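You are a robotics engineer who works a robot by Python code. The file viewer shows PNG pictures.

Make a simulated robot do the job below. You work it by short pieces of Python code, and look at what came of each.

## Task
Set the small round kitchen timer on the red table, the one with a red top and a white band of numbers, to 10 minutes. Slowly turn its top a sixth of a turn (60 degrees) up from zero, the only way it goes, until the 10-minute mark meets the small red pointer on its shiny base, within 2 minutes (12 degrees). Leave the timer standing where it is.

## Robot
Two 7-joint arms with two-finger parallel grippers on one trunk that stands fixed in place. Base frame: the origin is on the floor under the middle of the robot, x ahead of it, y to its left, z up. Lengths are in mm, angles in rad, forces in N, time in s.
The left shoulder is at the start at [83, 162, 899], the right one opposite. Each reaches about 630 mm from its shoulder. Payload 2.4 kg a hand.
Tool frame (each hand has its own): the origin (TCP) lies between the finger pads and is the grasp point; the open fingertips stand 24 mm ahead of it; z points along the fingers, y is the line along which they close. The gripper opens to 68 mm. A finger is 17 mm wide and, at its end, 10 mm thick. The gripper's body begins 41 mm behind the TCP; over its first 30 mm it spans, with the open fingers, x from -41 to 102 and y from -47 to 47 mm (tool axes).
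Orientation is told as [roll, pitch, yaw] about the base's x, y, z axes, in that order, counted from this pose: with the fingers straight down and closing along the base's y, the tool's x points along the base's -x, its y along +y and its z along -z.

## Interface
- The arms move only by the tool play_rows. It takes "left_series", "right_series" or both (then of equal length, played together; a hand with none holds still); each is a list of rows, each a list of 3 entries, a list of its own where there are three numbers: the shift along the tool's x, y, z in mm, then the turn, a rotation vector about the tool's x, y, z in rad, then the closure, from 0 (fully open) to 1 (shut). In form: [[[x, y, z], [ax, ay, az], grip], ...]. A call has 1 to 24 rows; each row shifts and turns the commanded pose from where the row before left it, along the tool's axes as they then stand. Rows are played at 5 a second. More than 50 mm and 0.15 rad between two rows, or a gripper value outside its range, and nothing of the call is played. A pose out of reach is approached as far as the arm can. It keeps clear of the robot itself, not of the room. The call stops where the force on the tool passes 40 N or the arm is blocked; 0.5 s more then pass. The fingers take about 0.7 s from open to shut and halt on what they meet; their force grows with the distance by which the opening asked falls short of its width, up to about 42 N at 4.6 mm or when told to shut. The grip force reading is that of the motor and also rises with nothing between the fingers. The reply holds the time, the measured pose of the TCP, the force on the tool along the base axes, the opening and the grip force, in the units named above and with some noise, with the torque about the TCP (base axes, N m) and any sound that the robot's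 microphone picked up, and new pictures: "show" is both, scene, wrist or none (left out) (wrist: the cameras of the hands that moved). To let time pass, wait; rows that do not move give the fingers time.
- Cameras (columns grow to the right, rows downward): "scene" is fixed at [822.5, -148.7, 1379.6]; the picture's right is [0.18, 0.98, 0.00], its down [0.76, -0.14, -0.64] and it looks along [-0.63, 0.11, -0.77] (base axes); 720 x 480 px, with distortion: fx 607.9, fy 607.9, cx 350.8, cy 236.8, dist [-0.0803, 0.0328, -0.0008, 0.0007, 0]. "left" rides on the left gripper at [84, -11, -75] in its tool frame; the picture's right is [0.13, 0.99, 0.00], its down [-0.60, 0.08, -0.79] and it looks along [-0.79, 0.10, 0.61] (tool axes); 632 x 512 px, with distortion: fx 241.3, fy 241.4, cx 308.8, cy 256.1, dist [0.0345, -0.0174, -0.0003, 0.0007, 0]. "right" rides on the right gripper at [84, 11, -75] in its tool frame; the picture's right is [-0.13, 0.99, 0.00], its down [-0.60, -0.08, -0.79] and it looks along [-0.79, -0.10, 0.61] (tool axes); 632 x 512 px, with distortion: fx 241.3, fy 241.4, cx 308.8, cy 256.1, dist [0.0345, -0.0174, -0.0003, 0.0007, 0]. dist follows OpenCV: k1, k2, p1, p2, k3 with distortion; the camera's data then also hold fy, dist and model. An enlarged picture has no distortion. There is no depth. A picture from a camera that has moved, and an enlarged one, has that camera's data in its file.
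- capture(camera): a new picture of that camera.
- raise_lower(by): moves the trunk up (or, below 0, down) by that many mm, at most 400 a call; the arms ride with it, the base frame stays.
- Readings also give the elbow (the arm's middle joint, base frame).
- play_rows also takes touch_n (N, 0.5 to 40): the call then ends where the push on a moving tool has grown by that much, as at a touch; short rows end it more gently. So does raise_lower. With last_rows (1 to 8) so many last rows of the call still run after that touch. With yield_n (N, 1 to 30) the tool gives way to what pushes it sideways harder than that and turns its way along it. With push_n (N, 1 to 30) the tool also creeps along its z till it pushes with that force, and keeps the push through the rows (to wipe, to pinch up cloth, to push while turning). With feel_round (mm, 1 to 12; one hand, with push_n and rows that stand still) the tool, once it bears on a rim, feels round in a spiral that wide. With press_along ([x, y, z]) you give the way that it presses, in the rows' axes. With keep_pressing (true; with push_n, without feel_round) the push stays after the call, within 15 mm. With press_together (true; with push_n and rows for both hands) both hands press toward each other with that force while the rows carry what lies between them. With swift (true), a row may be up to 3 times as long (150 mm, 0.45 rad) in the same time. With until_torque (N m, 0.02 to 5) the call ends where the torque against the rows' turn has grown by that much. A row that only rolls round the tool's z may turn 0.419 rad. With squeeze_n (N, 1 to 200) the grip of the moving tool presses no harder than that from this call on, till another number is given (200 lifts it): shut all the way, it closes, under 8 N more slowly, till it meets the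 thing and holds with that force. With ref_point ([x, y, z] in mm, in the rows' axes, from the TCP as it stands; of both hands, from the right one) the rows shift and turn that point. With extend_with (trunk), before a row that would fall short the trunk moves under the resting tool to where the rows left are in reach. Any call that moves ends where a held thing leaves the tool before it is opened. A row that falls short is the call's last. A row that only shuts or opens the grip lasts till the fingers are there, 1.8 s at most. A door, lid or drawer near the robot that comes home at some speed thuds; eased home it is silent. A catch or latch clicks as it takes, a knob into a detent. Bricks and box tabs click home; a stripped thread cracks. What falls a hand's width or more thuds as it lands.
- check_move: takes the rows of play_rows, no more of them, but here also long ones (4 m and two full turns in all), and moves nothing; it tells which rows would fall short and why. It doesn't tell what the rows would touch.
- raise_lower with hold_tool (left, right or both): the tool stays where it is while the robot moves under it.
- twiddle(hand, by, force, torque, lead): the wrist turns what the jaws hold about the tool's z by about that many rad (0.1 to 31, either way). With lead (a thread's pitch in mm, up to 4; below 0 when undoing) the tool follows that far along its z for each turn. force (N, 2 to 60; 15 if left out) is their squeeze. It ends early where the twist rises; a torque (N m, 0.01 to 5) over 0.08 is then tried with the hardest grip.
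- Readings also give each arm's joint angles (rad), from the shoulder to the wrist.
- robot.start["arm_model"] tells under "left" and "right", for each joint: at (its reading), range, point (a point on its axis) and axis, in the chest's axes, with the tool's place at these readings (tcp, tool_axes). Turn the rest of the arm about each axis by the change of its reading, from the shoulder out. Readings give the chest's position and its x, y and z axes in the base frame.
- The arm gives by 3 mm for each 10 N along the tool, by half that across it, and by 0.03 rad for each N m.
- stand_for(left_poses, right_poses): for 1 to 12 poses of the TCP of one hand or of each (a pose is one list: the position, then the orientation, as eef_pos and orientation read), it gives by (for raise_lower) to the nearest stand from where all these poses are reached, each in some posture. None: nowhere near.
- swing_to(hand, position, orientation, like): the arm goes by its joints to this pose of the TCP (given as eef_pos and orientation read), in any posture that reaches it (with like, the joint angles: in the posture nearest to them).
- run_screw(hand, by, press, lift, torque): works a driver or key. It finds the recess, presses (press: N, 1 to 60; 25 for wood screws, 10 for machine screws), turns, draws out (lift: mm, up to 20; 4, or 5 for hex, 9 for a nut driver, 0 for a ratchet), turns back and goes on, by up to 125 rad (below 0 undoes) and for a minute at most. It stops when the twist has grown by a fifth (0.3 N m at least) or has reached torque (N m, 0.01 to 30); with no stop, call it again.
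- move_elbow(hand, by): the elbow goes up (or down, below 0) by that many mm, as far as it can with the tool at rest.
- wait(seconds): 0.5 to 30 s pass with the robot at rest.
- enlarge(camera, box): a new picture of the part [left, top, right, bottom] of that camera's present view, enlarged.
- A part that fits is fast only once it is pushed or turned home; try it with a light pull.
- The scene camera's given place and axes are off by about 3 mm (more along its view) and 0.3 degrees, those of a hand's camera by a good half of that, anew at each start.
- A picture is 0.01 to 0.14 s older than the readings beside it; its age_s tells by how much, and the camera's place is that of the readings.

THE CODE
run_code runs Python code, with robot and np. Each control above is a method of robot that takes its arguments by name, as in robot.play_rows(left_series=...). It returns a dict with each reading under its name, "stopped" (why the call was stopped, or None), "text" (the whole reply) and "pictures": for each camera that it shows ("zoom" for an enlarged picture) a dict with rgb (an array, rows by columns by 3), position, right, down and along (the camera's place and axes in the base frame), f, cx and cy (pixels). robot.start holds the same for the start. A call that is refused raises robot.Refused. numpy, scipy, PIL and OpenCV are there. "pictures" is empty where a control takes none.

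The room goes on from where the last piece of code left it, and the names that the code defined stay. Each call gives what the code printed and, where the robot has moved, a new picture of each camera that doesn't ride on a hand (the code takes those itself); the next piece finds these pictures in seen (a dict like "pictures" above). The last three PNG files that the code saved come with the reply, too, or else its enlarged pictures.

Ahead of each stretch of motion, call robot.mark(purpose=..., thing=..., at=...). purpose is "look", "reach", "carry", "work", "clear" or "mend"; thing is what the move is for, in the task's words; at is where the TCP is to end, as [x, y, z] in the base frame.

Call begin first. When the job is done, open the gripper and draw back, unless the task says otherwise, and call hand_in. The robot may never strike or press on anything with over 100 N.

Request:
begin()

```text
The code runs in /workdir/runs/start0.
t: 0.0
left_eef_pos: [409.8, 87.6, 1009.4]
left_orientation: [0.001, 0.001, 0.001]
left_ft_force: [-0.3, -0.9, 0.3]
left_torque: [-0.01, -0.01, 0.0]
left_gripper_width: 67.8
left_grasp_force: 0.1
left_joint angles: [2.665, 0.283, -1.822, 0.972, -0.895, 2.009, -2.402]
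left_elbow: [244.4, 202.8, 1064.4]
right_eef_pos: [389.7, -231.7, 983.8]
right_orientation: [-0.001, 0.0, -0.004]
right_ft_force: [0.5, 0.5, -0.1]
right_torque: [0.01, 0.01, 0.01]
right_gripper_width: 68.0
right_grasp_force: 0.1
right_joint angles: [2.765, 0.759, -1.962, 1.292, -1.009, 2.014, -2.613]
right_elbow: [204.8, -312.4, 1048.9]
trunk travel left (down, up): [-116.0, 733.0]
chest position: [70.4, -0.9, 902.9]
chest axes: [[0.9642, 0.0001, -0.265], [0.0002, 1.0, 0.0009], [0.265, -0.001, 0.9642]]
at 0 s; pictures: scene
```

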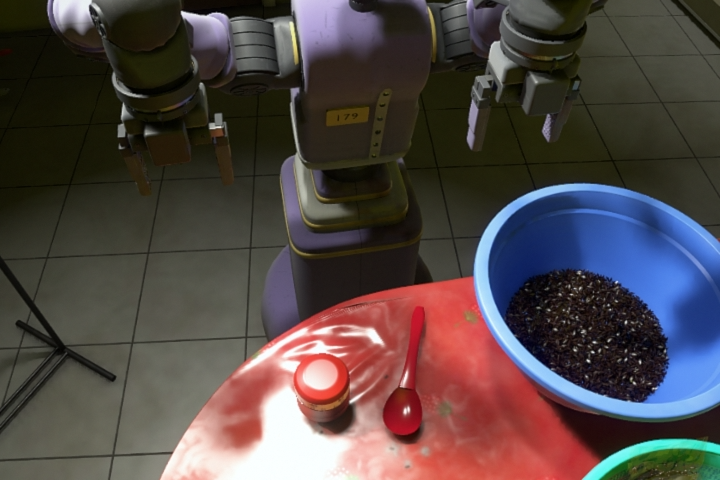

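```python
from PIL import Image
import cv2
print(robot.start.keys())
print(robot.start["arm_model"])
r=robot.enlarge(camera="scene", box=[262,345,382,435])
z=r["pictures"]["zoom"]; Z0=z
Image.fromarray(z["rgb"]).save("z0.png")
print({k:v for k,v in z.items() if k!="rgb"})
for c in ["right","left"]:
    r=robot.capture(camera=c)
    p=r["pictures"][c]
    Image.fromarray(p["rgb"]).save(c+"0.png")
    print({k:v for k,v in p.items() if k!="rgb"})
    globals()[c+"0"]=p
```

```text
dict_keys(['stopped', 'text', 't', 'left_eef_pos', 'left_orientation', 'left_ft_force', 'left_torque', 'left_gripper_width', 'left_grasp_force', 'left_joint angles', 'left_elbow', 'right_eef_pos', 'right_orientation', 'right_ft_force', 'right_torque', 'right_gripper_width', 'right_grasp_force', 'right_joint angles', 'right_elbow', 'trunk travel left (down, up)', 'chest position', 'chest axes', 'pictures', 'arm_model'])
{'left': {'at': [2.66582, 0.28309, -1.82247, 0.97232, -0.89483, 2.00852, -2.40122], 'range': [[-1.15192, 2.96706], [-0.40143, 2.56563], [-2.56563, 2.56563], [0.03491, 2.51327], [-2.86234, 2.86234], [-2.00713, 2.00713], [-3.00197, 3.00197]], 'point': [[14.4, 101.9, -0.8], [14.5, 163.1, -0.8], [45.6, 183.2, 60.6], [127.4, 205.7, 207.3], [169.1, 182.4, 265.6], [248.6, 90.7, 354.0], [263.4, 90.6, 301.1]], 'axis': [[-0.0002, -1.0, 0.0009], [-0.8918, 0.0006, 0.4524], [-0.4345, -0.28, -0.856], [0.8323, 0.2384, -0.5004], [-0.5292, 0.6105, -0.5893], [0.6495, 0.7383, 0.1816], [-0.2702, 0.0008, 0.9628]], 'slides': [False, False, False, False, False, False, False], 'tcp': [293.4, 90.6, 194.2], 'tool_axes': [[-0.9628, -0.0002, -0.2702], [0.0, 1.0, -0.0009], [0.2702, -0.0008, -0.9628]]}, 'right': {'at': [2.76495, 0.75869, -1.96227, 1.29207, -1.00932, 2.01394, -2.61206], 'range': [[-1.15192, 2.96706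], [-0.40143, 2.56563], [-2.56563, 2.56563], [0.03491, 2.51327], [-2.86234, 2.86234], [-2.00713, 2.00713], [-3.00197, 3.00197]], 'point': [[14.4, -100.3, -0.6], [14.4, -161.4, -0.6], [33.2, -210.7, 48.0], [92.5, -308.2, 173.3], [139.8, -298.2, 231.1], [235.3, -229.7, 324.6], [250.1, -229.8, 271.7]], 'axis': [[-0.0002, -1.0, 0.0009], [0.9322, -0.0006, -0.362], [0.2626, -0.6874, 0.6771], [-0.7666, 0.2776, 0.5791], [0.6357, 0.456, 0.6229], [-0.4853, 0.8636, -0.137], [0.2698, -0.0012, -0.9629]], 'slides': [False, False, False, False, False, False, False], 'tcp': [280.1, -229.9, 164.8], 'tool_axes': [[-0.9629, 0.001, -0.2698], [0.0013, 1.0, -0.0009], [0.2698, -0.0012, -0.9629]]}}
{'position': array([ 822.5, -148.7, 1379.6]), 'right': array([0.1781, 0.984 , 0.    ]), 'down': array([ 0.757 , -0.137 , -0.6388]), 'along': array([-0.6286,  0.1138, -0.7693]), 'f': 3192.3, 'cx': 513.3, 'cy': -570.2, 'age_s': 0.141}
{'position': array([ 304.6, -220.9, 1060.2]), 'right': array([0.1295, 0.9916, 0.0014]), 'down': array([ 0.6059, -0.0803,  0.7915]), 'along': array([ 0.785 , -0.1016, -0.6112]), 'f': 241.3, 'cx': 308.8, 'cy': 256.1, 'fy': 241.4, 'dist': array([ 0.0345, -0.0174, -0.0003,  0.0007,  0.    ]), 'model': 'radial', 'age_s': 0.131}
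{'position': array([ 326.8,   75.7, 1086.8]), 'right': array([-1.286e-01,  9.917e-01,  5.000e-04]), 'down': array([0.6031, 0.0779, 0.7939]), 'along': array([ 0.7872,  0.1023, -0.6081]), 'f': 241.3, 'cx': 308.8, 'cy': 256.1, 'fy': 241.4, 'dist': array([ 0.0345, -0.0174, -0.0003,  0.0007,  0.    ]), 'model': 'radial', 'age_s': 0.111}
at 0 s; pictures: z0.png, right0.png, left0.png
```

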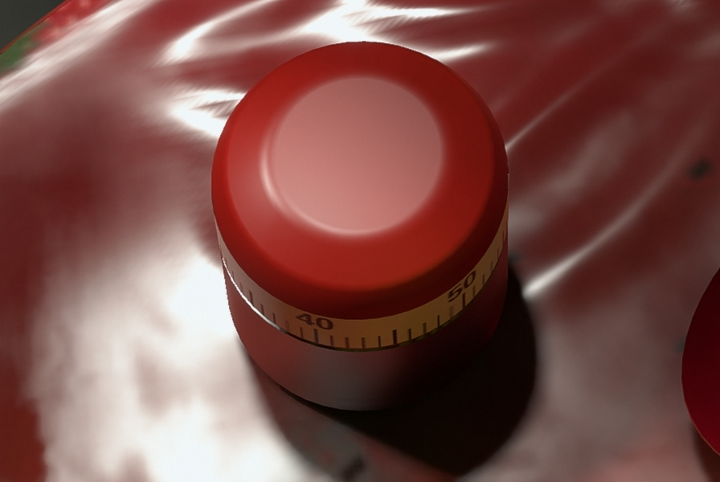

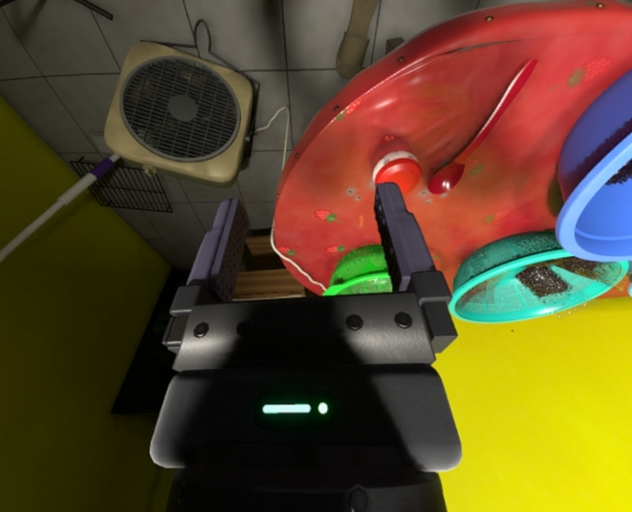

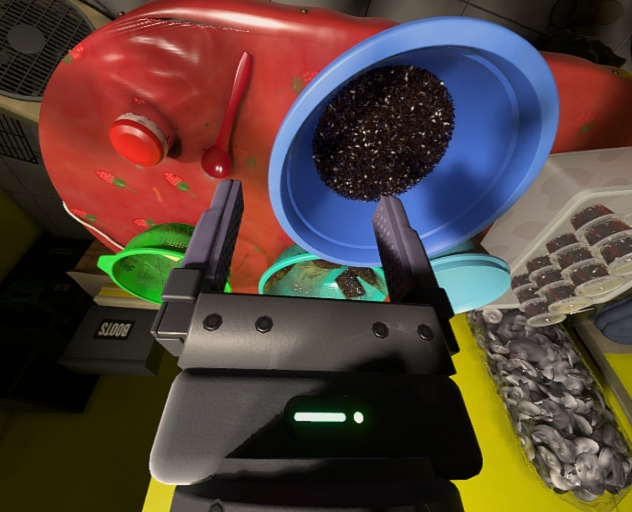

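```python
r=robot.enlarge(camera="right", box=[357,127,437,207]); ZR=r["pictures"]["zoom"]
Image.fromarray(ZR["rgb"]).save("zr.png")
print({k:v for k,v in ZR.items() if k!="rgb"}, ZR["rgb"].shape)
r=robot.enlarge(camera="left", box=[100,92,184,176]); ZL=r["pictures"]["zoom"]
Image.fromarray(ZL["rgb"]).save("zl.png")
print({k:v for k,v in ZL.items() if k!="rgb"}, ZL["rgb"].shape)
```

```text
{'position': array([ 304.6, -220.9, 1060.2]), 'right': array([0.1295, 0.9916, 0.0014]), 'down': array([ 0.6059, -0.0803,  0.7915]), 'along': array([ 0.785 , -0.1016, -0.6112]), 'f': 1555.7, 'cx': -246.7, 'cy': 823.7, 'age_s': 0.131} (511, 632, 3)
{'position': array([ 326.8,   75.7, 1086.8]), 'right': array([-1.286e-01,  9.917e-01,  5.000e-04]), 'down': array([0.6031, 0.0779, 0.7939]), 'along': array([ 0.7872,  0.1023, -0.6081]), 'f': 1489.0, 'cx': 1330.3, 'cy': 996.7, 'age_s': 0.111} (511, 632, 3)
at 0 s; pictures: zr.png, zl.png
```

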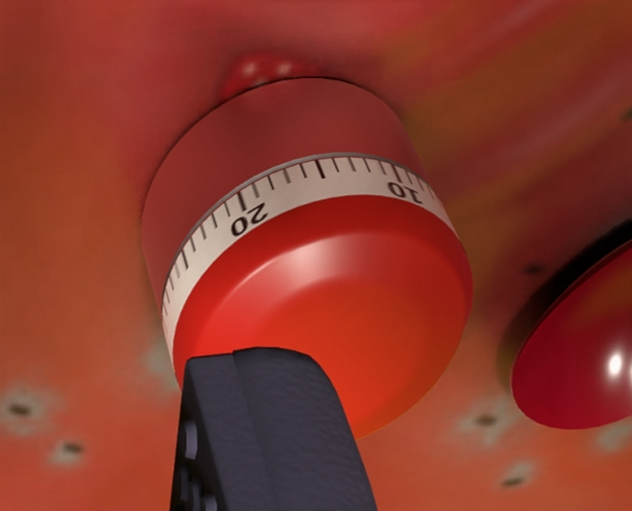

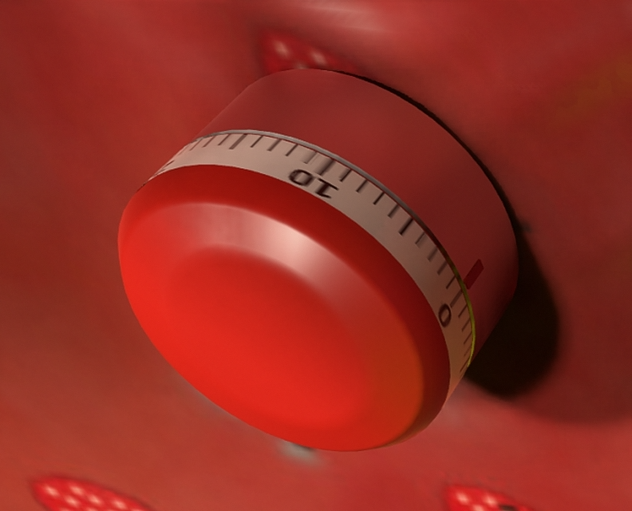

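```python
from scipy.optimize import least_squares
def ray(p,u,v):
    if 'dist' in p and p.get('dist') is not None:
        K=np.array([[p['f'],0,p['cx']],[0,p.get('fy',p['f']),p['cy']],[0,0,1]])
        x,y=cv2.undistortPoints(np.array([[[u,v]]],float),K,np.array(p['dist']))[0,0]
    else:
        x,y=(u-p['cx'])/p['f'],(v-p['cy'])/p['f']
    d=np.array(p['along'])+x*np.array(p['right'])+y*np.array(p['down'])
    return np.array(p['position']),d/np.linalg.norm(d)
def proj(p,P):
    P=np.atleast_2d(P)-np.array(p['position'])
    x=P@p['right'];y=P@p['down'];z=P@p['along']
    x=x/z;y=y/z
    if 'dist' in p and p.get('dist') is not None:
        k1,k2,p1,p2,k3=p['dist'];r2=x*x+y*y
        s=1+k1*r2+k2*r2*r2+k3*r2**3
        x,y=x*s+2*p1*x*y+p2*(r2+2*x*x),y*s+p1*(r2+2*y*y)+2*p2*x*y
    return np.stack([p['cx']+p['f']*x,p['cy']+p.get('fy',p['f'])*y],1)
def onz(p,u,v,z):
    o,d=ray(p,u,v);return o+d*(z-o[2])/d[2]
def tri(obs):
    A=np.zeros((3,3));b=np.zeros(3)
    for p,u,v in obs:
        o,d=ray(p,u,v);M=np.eye(3)-np.outer(d,d);A+=M;b+=M@o
    X=np.linalg.solve(A,b)
    return X,[np.linalg.norm(np.cross(X-ray(p,u,v)[0],ray(p,u,v)[1])) for p,u,v in obs]
print(tri([(ZR,394,166),(ZL,333,160)]))
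print(tri([(ZR,318,160),(ZL,250,135)]))
from PIL import ImageDraw
def grid(p,box,s,name,gain=1.0,step=20):
    im=Image.fromarray(np.clip(255*(p['rgb']/255.)**(1/gain),0,255).astype(np.uint8)).crop(box)
    im=im.resize((im.width*s,im.height*s),Image.BICUBIC)
    d=ImageDraw.Draw(im)
    for x in range((box[0]//step+1)*step,box[2],step):
        for y in range((box[1]//step+1)*step,box[3],step):
            X=(x-box[0]+.5)*s;Y=(y-box[1]+.5)*s
            d.ellipse([X-1,Y-1,X+1,Y+1],fill=(0,255,255))
        d.text(((x-box[0])*s,0),str(x),fill=(0,255,0))
    for y in range((box[1]//step+1)*step,box[3],step):
        d.text((0,(y-box[1])*s),str(y),fill=(0,255,0))
    im.save(name)
grid(Z0,(190,20,550,430),3,"g0.png",1.6)
grid(ZR,(120,50,500,450),3,"g1.png",1.2)
grid(ZL,(100,50,540,470),3,"g2.png",1.4)
```

```text
(array([ 491.62901817, -112.18242948,  758.86288075]), [np.float64(1.2284585352169273), np.float64(1.2284585352171506)])
(array([ 488.89155845, -127.6146739 ,  758.07358231]), [np.float64(1.3621964868975838), np.float64(1.3621964868975416)])
at 0 s; pictures: g0.png, g1.png, g2.png
```

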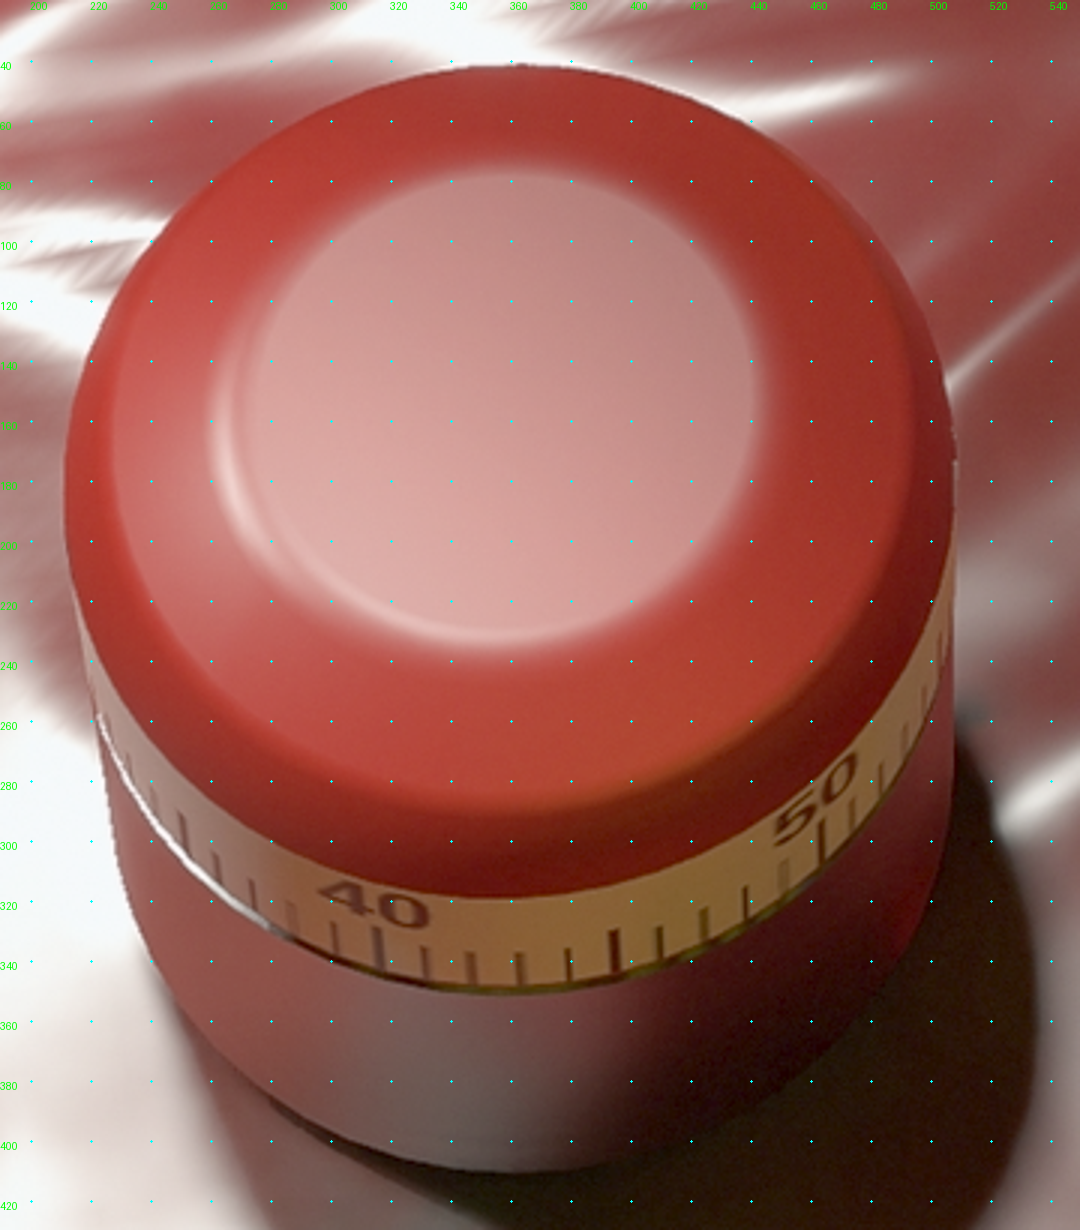

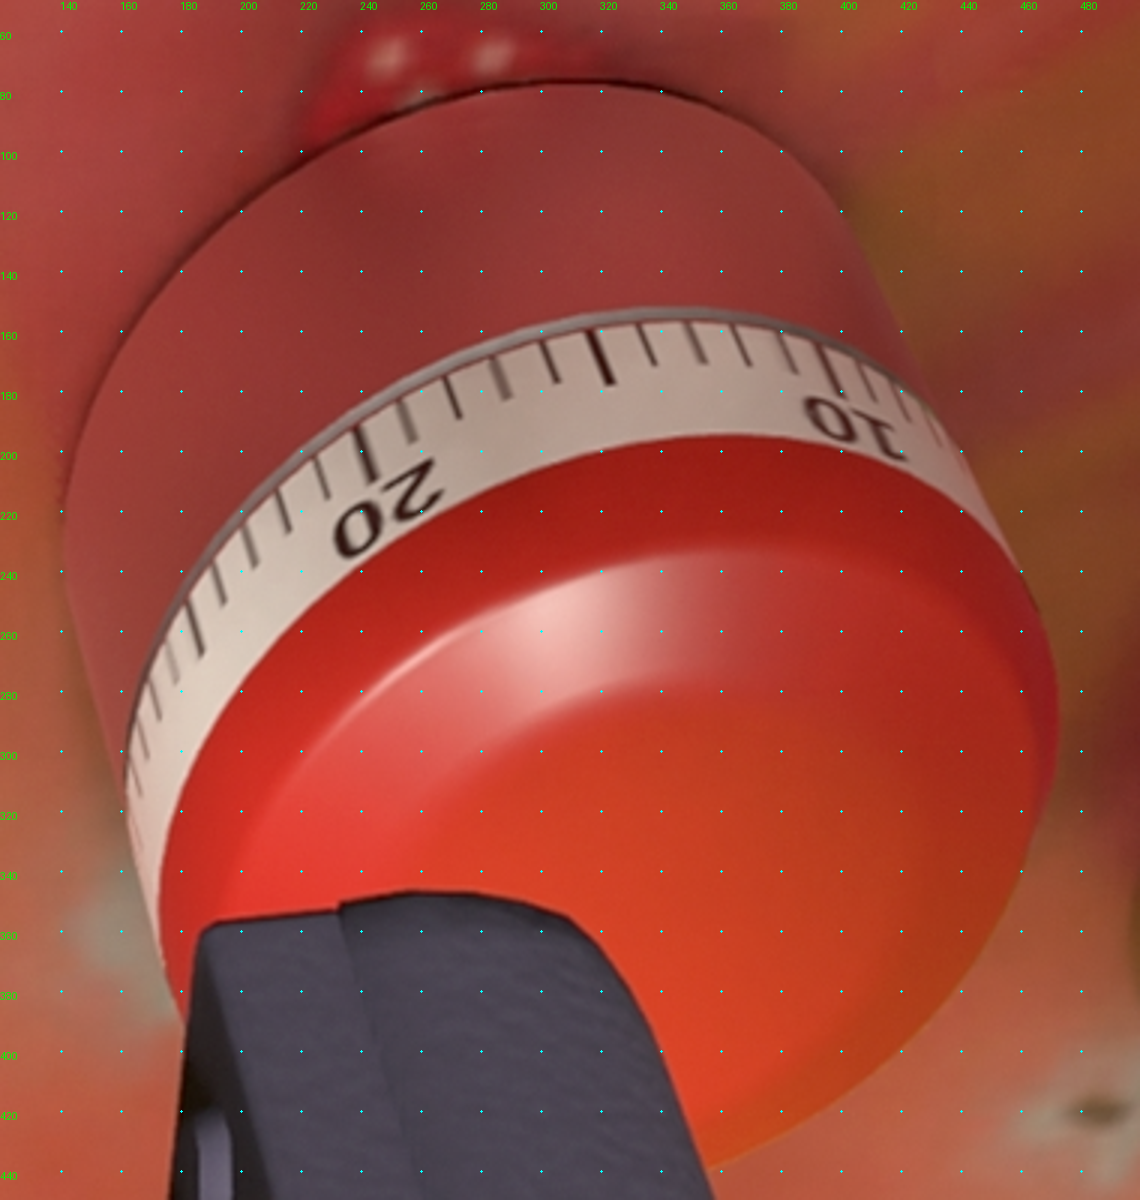

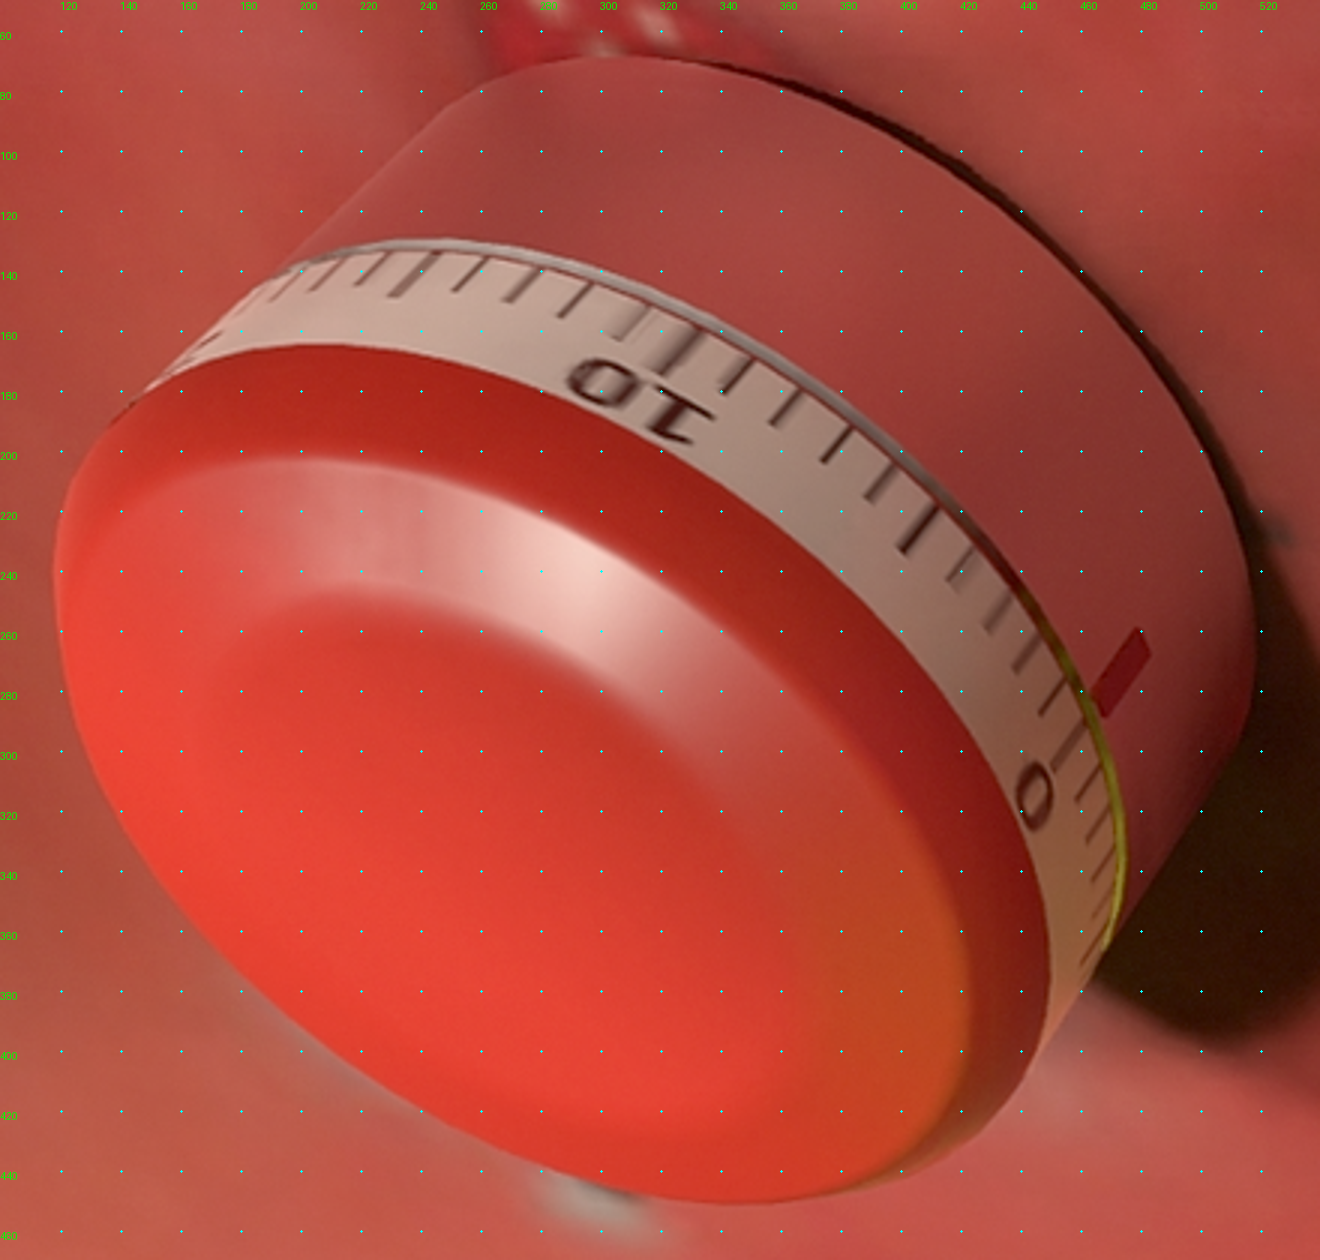

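```python
def G(off,pts,s=3): return [((x+.0)/s-.5+off[0],(y+.0)/s-.5+off[1]) for x,y in pts]
o0,o1,o2=(190,20),(120,50),(100,50)
cams=[Z0,ZR,ZL];offs=[o0,o1,o2]
ticks=[{35:(187,850),40:(381,972),45:(615,972),50:(823,862),36:(220,886),37:(254,912),39:(337,957),41:(426,982),42:(472,986),43:(520,986),44:(569,982),46:(660,960),47:(704,943),48:(746,920)},
{10:(822,346),15:(591,331),20:(356,427),25:(186,602),14:(640,324),13:(688,321),12:(733,324),16:(541,343),17:(492,357),18:(445,377),19:(399,400)},
{15:(434,253),10:(704,328),5:(940,508),0:(1086,722),9:(755,358),8:(804,390),7:(852,427),6:(897,466)}]
circ={'bot':[[(520,1171),(400,1155),(300,1110),(640,1160),(200,1020)],[(580,82),(400,116),(300,165),(200,247),(100,375),(700,103),(780,152)],[(640,57),(800,92),(950,172),(1100,303),(1200,440),(1250,580)]],
'up':[[(500,897),(350,874),(200,778),(700,858),(850,735),(930,600)],[(730,434),(600,450),(450,503),(300,613),(200,745),(160,880),(900,467),(1000,548)],[(330,344),(500,374),(700,470),(850,590),(1000,800),(1050,980)]],
'sh':[[(500,808),(113,440),(913,420),(250,715),(750,730)],[(740,547),(560,577),(400,668),(260,810),(950,605),(1035,740)],[(310,457),(550,515),(750,650),(900,830),(968,1000)]],
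'top':[[(510,168),(490,645),(225,430),(765,390)],[(700,690),(500,740)],[(370,600),(600,690),(780,900)]]}
def res(x,verbose=False):
    cx,cy,R,z1,a0=x[:5]; out=[]
    sh=x[13:].reshape(3,3)
    for i,p in enumerate(cams):
        q=dict(p);q['position']=p['position']+sh[i]
        for m,pt in ticks[i].items():
            a=a0+np.radians(6*m)
            uv=proj(q,[cx+R*np.cos(a),cy+R*np.sin(a),z1])[0]
            out+=list((uv-G(offs[i],[pt])[0])/1.0)
        for j,k in enumerate(circ):
            r,z=x[5+2*j:7+2*j]
            for u,v in G(offs[i],circ[k][i]):
                P=onz(q,u,v,z);out.append((np.hypot(P[0]-cx,P[1]-cy)-r)/(0.25 if j<2 else 0.7))
        out+=list(sh[i]/(4.5 if i==0 else 2.2))
    return np.array(out)
x0=np.r_[518,-125,30,758,1.6,30,735,30,766,28,775,18,780,np.zeros(9)]
s=least_squares(res,x0);print(np.round(s.x,2),np.degrees(s.x[4]),np.sqrt(np.mean(s.fun**2)))
print(np.sqrt(np.diag(np.linalg.inv(s.jac.T@s.jac))).round(2))
fit0=s.x
```

```text
[ 5.1795e+02 -1.2550e+02  3.0900e+01  7.6054e+02  1.6400e+00  3.0250e+01
  7.2702e+02  3.0410e+01  7.7374e+02  2.7550e+01  7.8221e+02  1.8320e+01
  7.8437e+02 -1.9000e-01  4.1000e-01  3.3000e+00  1.0400e+00  1.0200e+00
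  7.6000e-01 -1.0000e+00 -1.1200e+00 -1.5500e+00] 93.74695921562738 0.6115254700787508
[1.8  1.52 0.21 2.7  0.   0.29 2.93 0.25 2.63 0.36 2.65 0.33 2.64 3.23
 1.55 2.71 1.57 1.74 1.62 1.53 1.8  1.62]
at 0 s; pictures: none, as the robot has not moved
```

```python
from scipy.spatial.transform import Rotation as Rot
R0=np.diag([-1.,1,-1])
def Rm(rpy): return Rot.from_euler('xyz',rpy).as_matrix()@R0
def rows_from(p0,Rc,poses):
    rows=[];p=np.array(p0,float);Rc=np.array(Rc)
    for P,Rn,g in poses:
        rows.append([list(map(float,Rc.T@(np.array(P)-p))),list(map(float,Rot.from_matrix(Rc.T@Rn).as_rotvec())),float(g)])
        p=np.array(P,float);Rc=Rn
    return rows
st=robot.start
p0=np.array(st['right_eef_pos']);Rs=Rm(st['right_orientation'])
for y0 in [30,15,0]:
    poses=[([518,-125.5,830],Rm([0,0,np.radians(y0)]),0),([518,-125.5,788],Rm([0,0,np.radians(y0)]),0)]+[([518,-125.5,788],Rm([0,0,np.radians(y0-k*20)]),0) for k in range(1,5)]+[([518,-125.5,880],Rm([0,0,np.radians(y0-80)]),0)]
    print(y0,robot.check_move(right_series=rows_from(p0,Rs,poses))['text'])
S0=st['pictures']['scene']
# basin rim
def rimres(x):
    out=[]
    for p,pts in [(S0,[(474,275),(490,222),(530,192),(585,183),(650,197),(700,226),(490,330),(540,386),(600,412),(660,421)]),(left0,[(268,180),(290,105),(360,40),(450,16),(530,45),(559,110),(520,190),(440,250),(330,264),(285,230)])]:
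        for u,v in pts:
            P=onz(p,u,v,x[2]);out.append(np.hypot(P[0]-x[0],P[1]-x[1])-x[3])
    return out
s2=least_squares(rimres,[500,200,850,150]);print(s2.x,np.std(s2.fun))
print('green rim guess',onz(left0,100,262,800),onz(left0,160,224,740),onz(right0,365,246,740),onz(right0,365,273,800))
```

```text
30 right hand would fall short: row 1, 2 (row 1: joint 7 at its end (1 is at the shoulder); short by 32.0 mm and 0.07 rad; another posture of the arm reaches the last pose; with extend_with the robot looks for a place from which the rows are in reach)
15 every row is in reach
0 every row is in reach
[503.56101591 202.1874833  843.07404004 155.61234625] 2.524113873790203
green rim guess [ 770.50197061 -285.46257205  800.        ] [ 709.40079853 -174.2092332   740.        ] [ 697.35364074 -155.18471668  740.        ] [ 706.16866227 -163.21018647  800.        ]
at 0 s; pictures: scene
```

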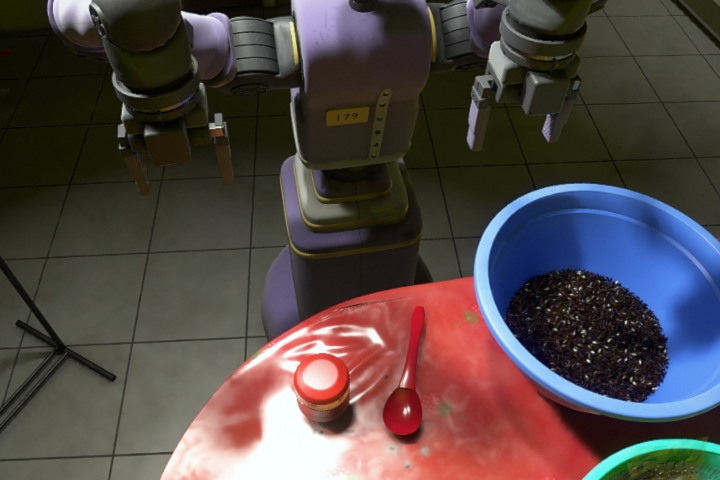

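```python
def smooth(n): 
    t=np.arange(1,n+1)/n; return t*t*(3-2*t)
T=np.array([518,-125.5,826.])
C=np.array([518,-125.5,900.])
poses=[((1-s)**2*p0+2*s*(1-s)*C+s*s*T,Rm([0,0,0]),0) for s in smooth(12)]
rows=rows_from(p0,Rs,poses)
print(robot.check_move(right_series=rows)['text'])
robot.mark(purpose="reach",thing="kitchen timer's red top",at=[518,-125.5,789])
r=robot.play_rows(right_series=rows,show="wrist");print(r['text']);last=r
W1=r['pictures']['right'];Image.fromarray(W1['rgb']).save('w1.png')
uv=proj(W1,[518,-125.5,765])[0];print(uv)
ZR1=robot.enlarge(camera='right',box=[int(uv[0]-90),int(uv[1]-70),int(uv[0]+90),int(uv[1]+76)])['pictures']['zoom']
grid(ZR1,(0,0,632,511),2,'g1.png',1.2)
ZS1=robot.enlarge(camera='scene',box=[230,290,425,430])['pictures']['zoom']
grid(ZS1,(0,0,720,480),2,'g0.png',1.4)
```

```text
every row is in reach
t: 3.5
left_eef_pos: [410.2, 89.2, 1010.5]
left_orientation: [0.001, 0.002, 0.001]
left_ft_force: [-0.2, 0.2, 0.2]
left_torque: [0.02, -0.01, 0.02]
left_gripper_width: 67.8
left_grasp_force: 0.1
left_joint angles: [2.667, 0.284, -1.822, 0.976, -0.894, 2.011, -2.4]
left_elbow: [247.6, 202.8, 1066.4]
right_eef_pos: [516.3, -124.6, 828.2]
right_orientation: [-0.001, 0.0, -0.004]
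right_ft_force: [-0.2, 0.5, 0.2]
right_torque: [0.03, 0.0, -0.02]
right_gripper_width: 68.0
right_grasp_force: 0.0
right_joint angles: [2.213, 0.302, -1.955, 0.869, -1.129, 1.609, -2.635]
right_elbow: [307.8, -210.8, 976.4]
right joints allow a turn about the tool's z of: [5.76, -0.349]
trunk travel left (down, up): [-116.0, 733.0]
chest position: [69.3, 0.1, 902.5]
chest axes: [[0.964, 0.0001, -0.2658], [0.0, 1.0, 0.0002], [0.2658, -0.0002, 0.964]]
[308.62872289 167.80358817]
at 4 s; pictures: scene, w1.png, g1.png, g0.png
```

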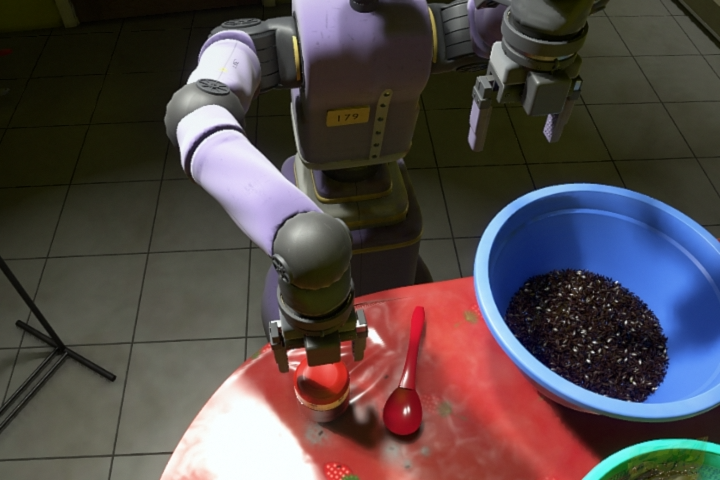

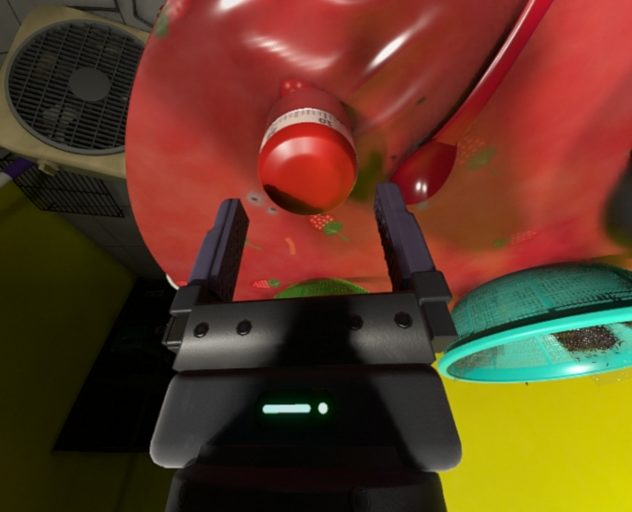

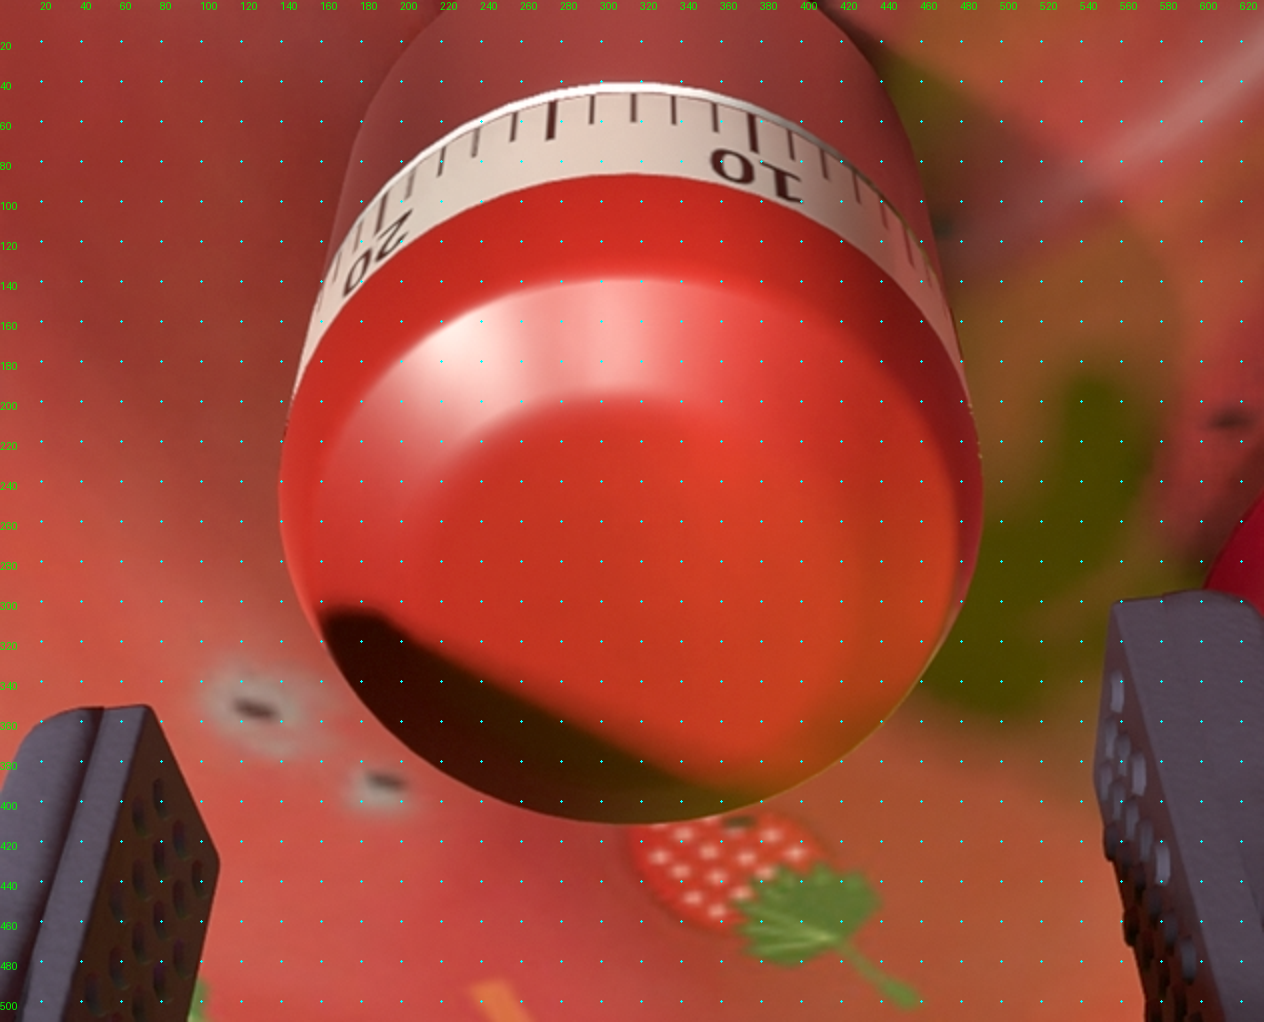

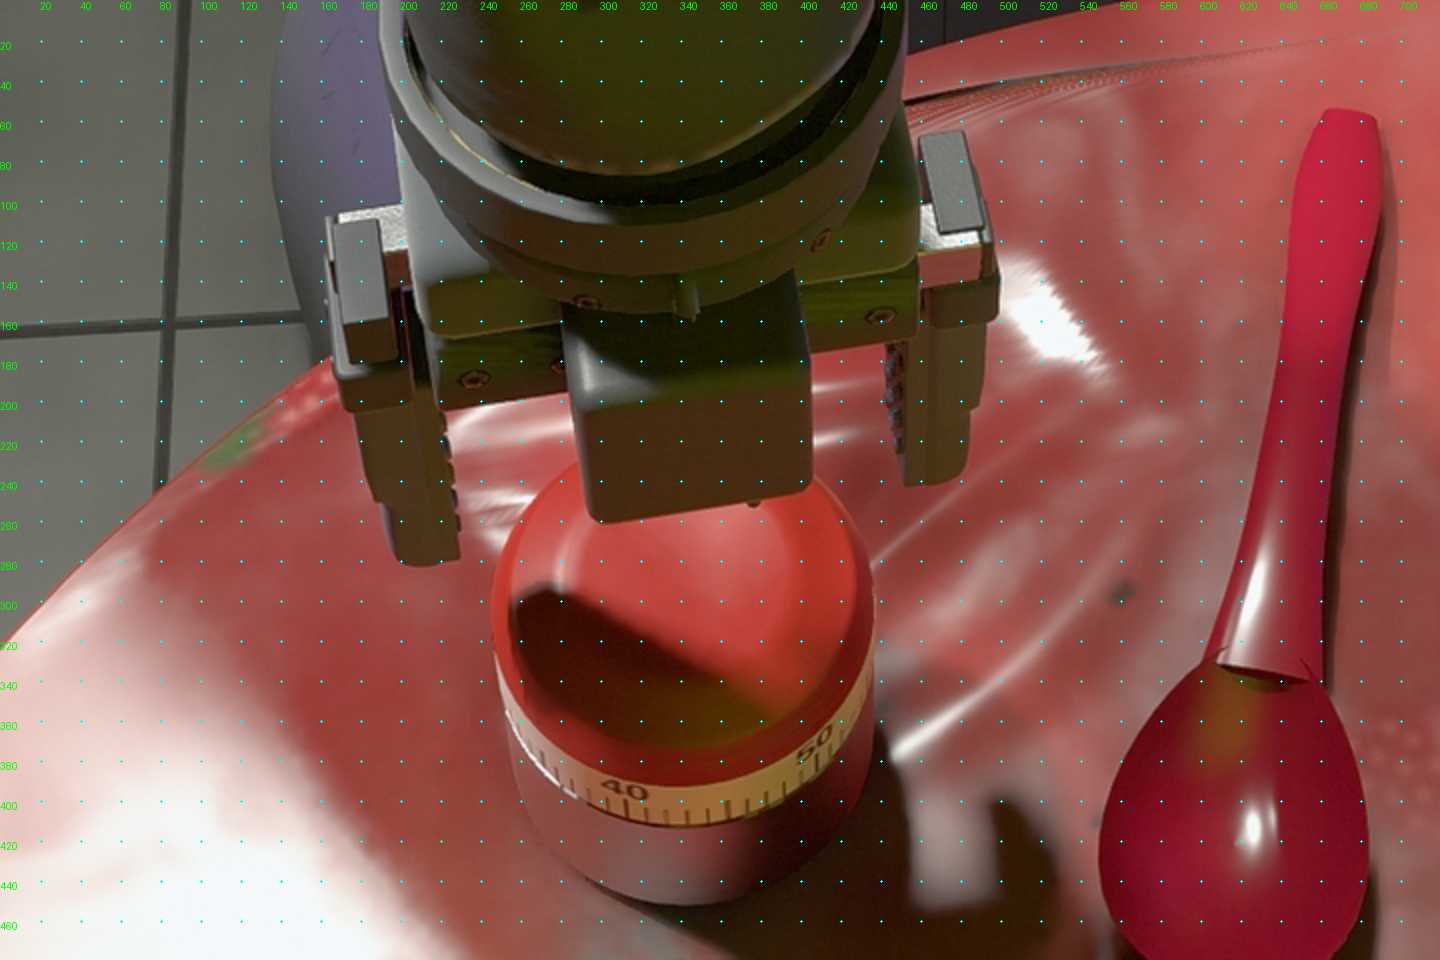

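```python
tcp=np.array(last['right_eef_pos']);Rt=Rm(last['right_orientation'])
tipobs=[(ZR1,1,[8.5,-34,24],(150,706)),(ZR1,1,[-8.5,-34,24],(219,860)),(ZR1,1,[8.5,34,24],(1113,603)),(ZR1,1,[-8.5,34,24],(1094,770)),(ZS1,0,[-8.5,-34,24],(459,559)),(ZS1,0,[-8.5,34,24],(905,486))]
for p,i,X,pt in tipobs:
    P=tcp+Rt@X;u,v=G((0,0),[pt],2)[0]
    print(P.round(1),onz(p,u,v,P[2]).round(1))
t4={20:(386,193),19:(413,169),18:(444,146),17:(478,127),16:(515,112),15:(553,101),14:(593,95),13:(633,93),12:(673,95),11:(713,103),10:(751,114),9:(787,130),8:(821,149),7:(852,172),5:(903,226)}
c4={'bot':[],'up':[(630,173),(500,197),(400,262),(320,358),(760,197),(860,258),(940,358)],'sh':[(630,276),(450,328),(340,460),(800,320),(920,440),(958,550)],'top':[(620,395),(500,430)]}
def res2(x):
    out=list(res(x));cx,cy,R,z1,a0=x[:5];sh=x[13:].reshape(3,3)
    q=dict(ZR1);q['position']=ZR1['position']+sh[1]
    for m,pt in t4.items():
        a=a0+np.radians(6*m)
        out+=list((proj(q,[cx+R*np.cos(a),cy+R*np.sin(a),z1])[0]-G((0,0),[pt],2)[0])/1.5)
    for j,k in enumerate(circ):
        r_,z=x[5+2*j:7+2*j]
        for u,v in G((0,0),c4[k],2):
            P=onz(q,u,v,z);out.append((np.hypot(P[0]-cx,P[1]-cy)-r_)/(0.25 if j<2 else 0.7))
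    for p,i,X,pt in tipobs:
        q=dict(p);q['position']=p['position']+sh[i]
        P=tcp+Rt@X;u,v=G((0,0),[pt],2)[0]
        out+=list((onz(q,u,v,P[2])-P)[:2]/1.0)
    return np.array(out)
s=least_squares(res2,fit0);np.set_printoptions(suppress=True);print(np.round(s.x,2),np.degrees(s.x[4]),np.sqrt(np.mean(s.fun**2)),s.fun[-12:].round(1))
fit1=s.x
```

```text
[ 507.7 -158.6  804.2] [ 505.8 -159.3  804.2]
[ 524.7 -158.7  804.2] [ 521.2 -159.3  804.2]
[507.9 -90.6 804.2] [506.  -91.2 804.2]
[524.9 -90.7 804.2] [520.9 -91.3 804.2]
[ 524.7 -158.7  804.2] [ 520.9 -159.9  804.2]
[524.9 -90.7 804.2] [520.8 -90.4 804.2]
[ 521.37 -125.41   30.74  757.45    1.64   30.28  723.98   30.07  770.26
   27.25  779.06   18.34  781.27    2.26    0.55   -1.68    3.05    0.64
   -0.13    2.24   -0.8    -4.12] 93.70319985695666 0.9470268715601197 [ 1.1  0.  -0.6  0.1  1.  -0.  -1.1 -0.1 -0.6 -0.6 -1.   0.6]
at 4 s; pictures: none, as the robot has not moved
```

```python
L1=robot.capture(camera='left')['pictures']['left']
ZL1=robot.enlarge(camera='left',box=[45,92,195,213])['pictures']['zoom']
def overlay(p,x,shift,name,s=2,tcp=None,Rt=None,w=68,gain=1.3):
    im=Image.fromarray(np.clip(255*(p['rgb']/255.)**(1/gain),0,255).astype(np.uint8));im=im.resize((im.width*s,im.height*s),Image.BICUBIC);d=ImageDraw.Draw(im)
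    q=dict(p);q['position']=p['position']+shift
    a=x[4]+np.radians(np.arange(0,360,6))
    for r_,z in [(x[2],x[3]),x[5:7],x[7:9],x[9:11]]:
        for u,v in proj(q,np.c_[x[0]+r_*np.cos(a),x[1]+r_*np.sin(a),z+0*a]):
            X,Y=(u+.5)*s,(v+.5)*s;d.ellipse([X-1,Y-1,X+1,Y+1],fill=(0,255,255))
    if tcp is not None:
        for sy in(-1,1):
            P=np.array([[8.5,sy*w/2,0],[8.5,sy*w/2,24],[-8.5,sy*w/2,24],[-8.5,sy*w/2,0]])@Rt.T+tcp
            d.line([tuple((uv+.5)*s) for uv in proj(q,P)],fill=(0,255,0))
    im.save(name)
overlay(ZL1,fit1,fit1[19:22],'g2.png',2,tcp,Rt)
overlay(ZR1,fit1,fit1[16:19],'g1.png',2,tcp,Rt)
overlay(W1,fit1,fit1[16:19],'g0.png',2,tcp,Rt,gain=1.8)
```

```text
at 4 s; pictures: g2.png, g1.png, g0.png
```

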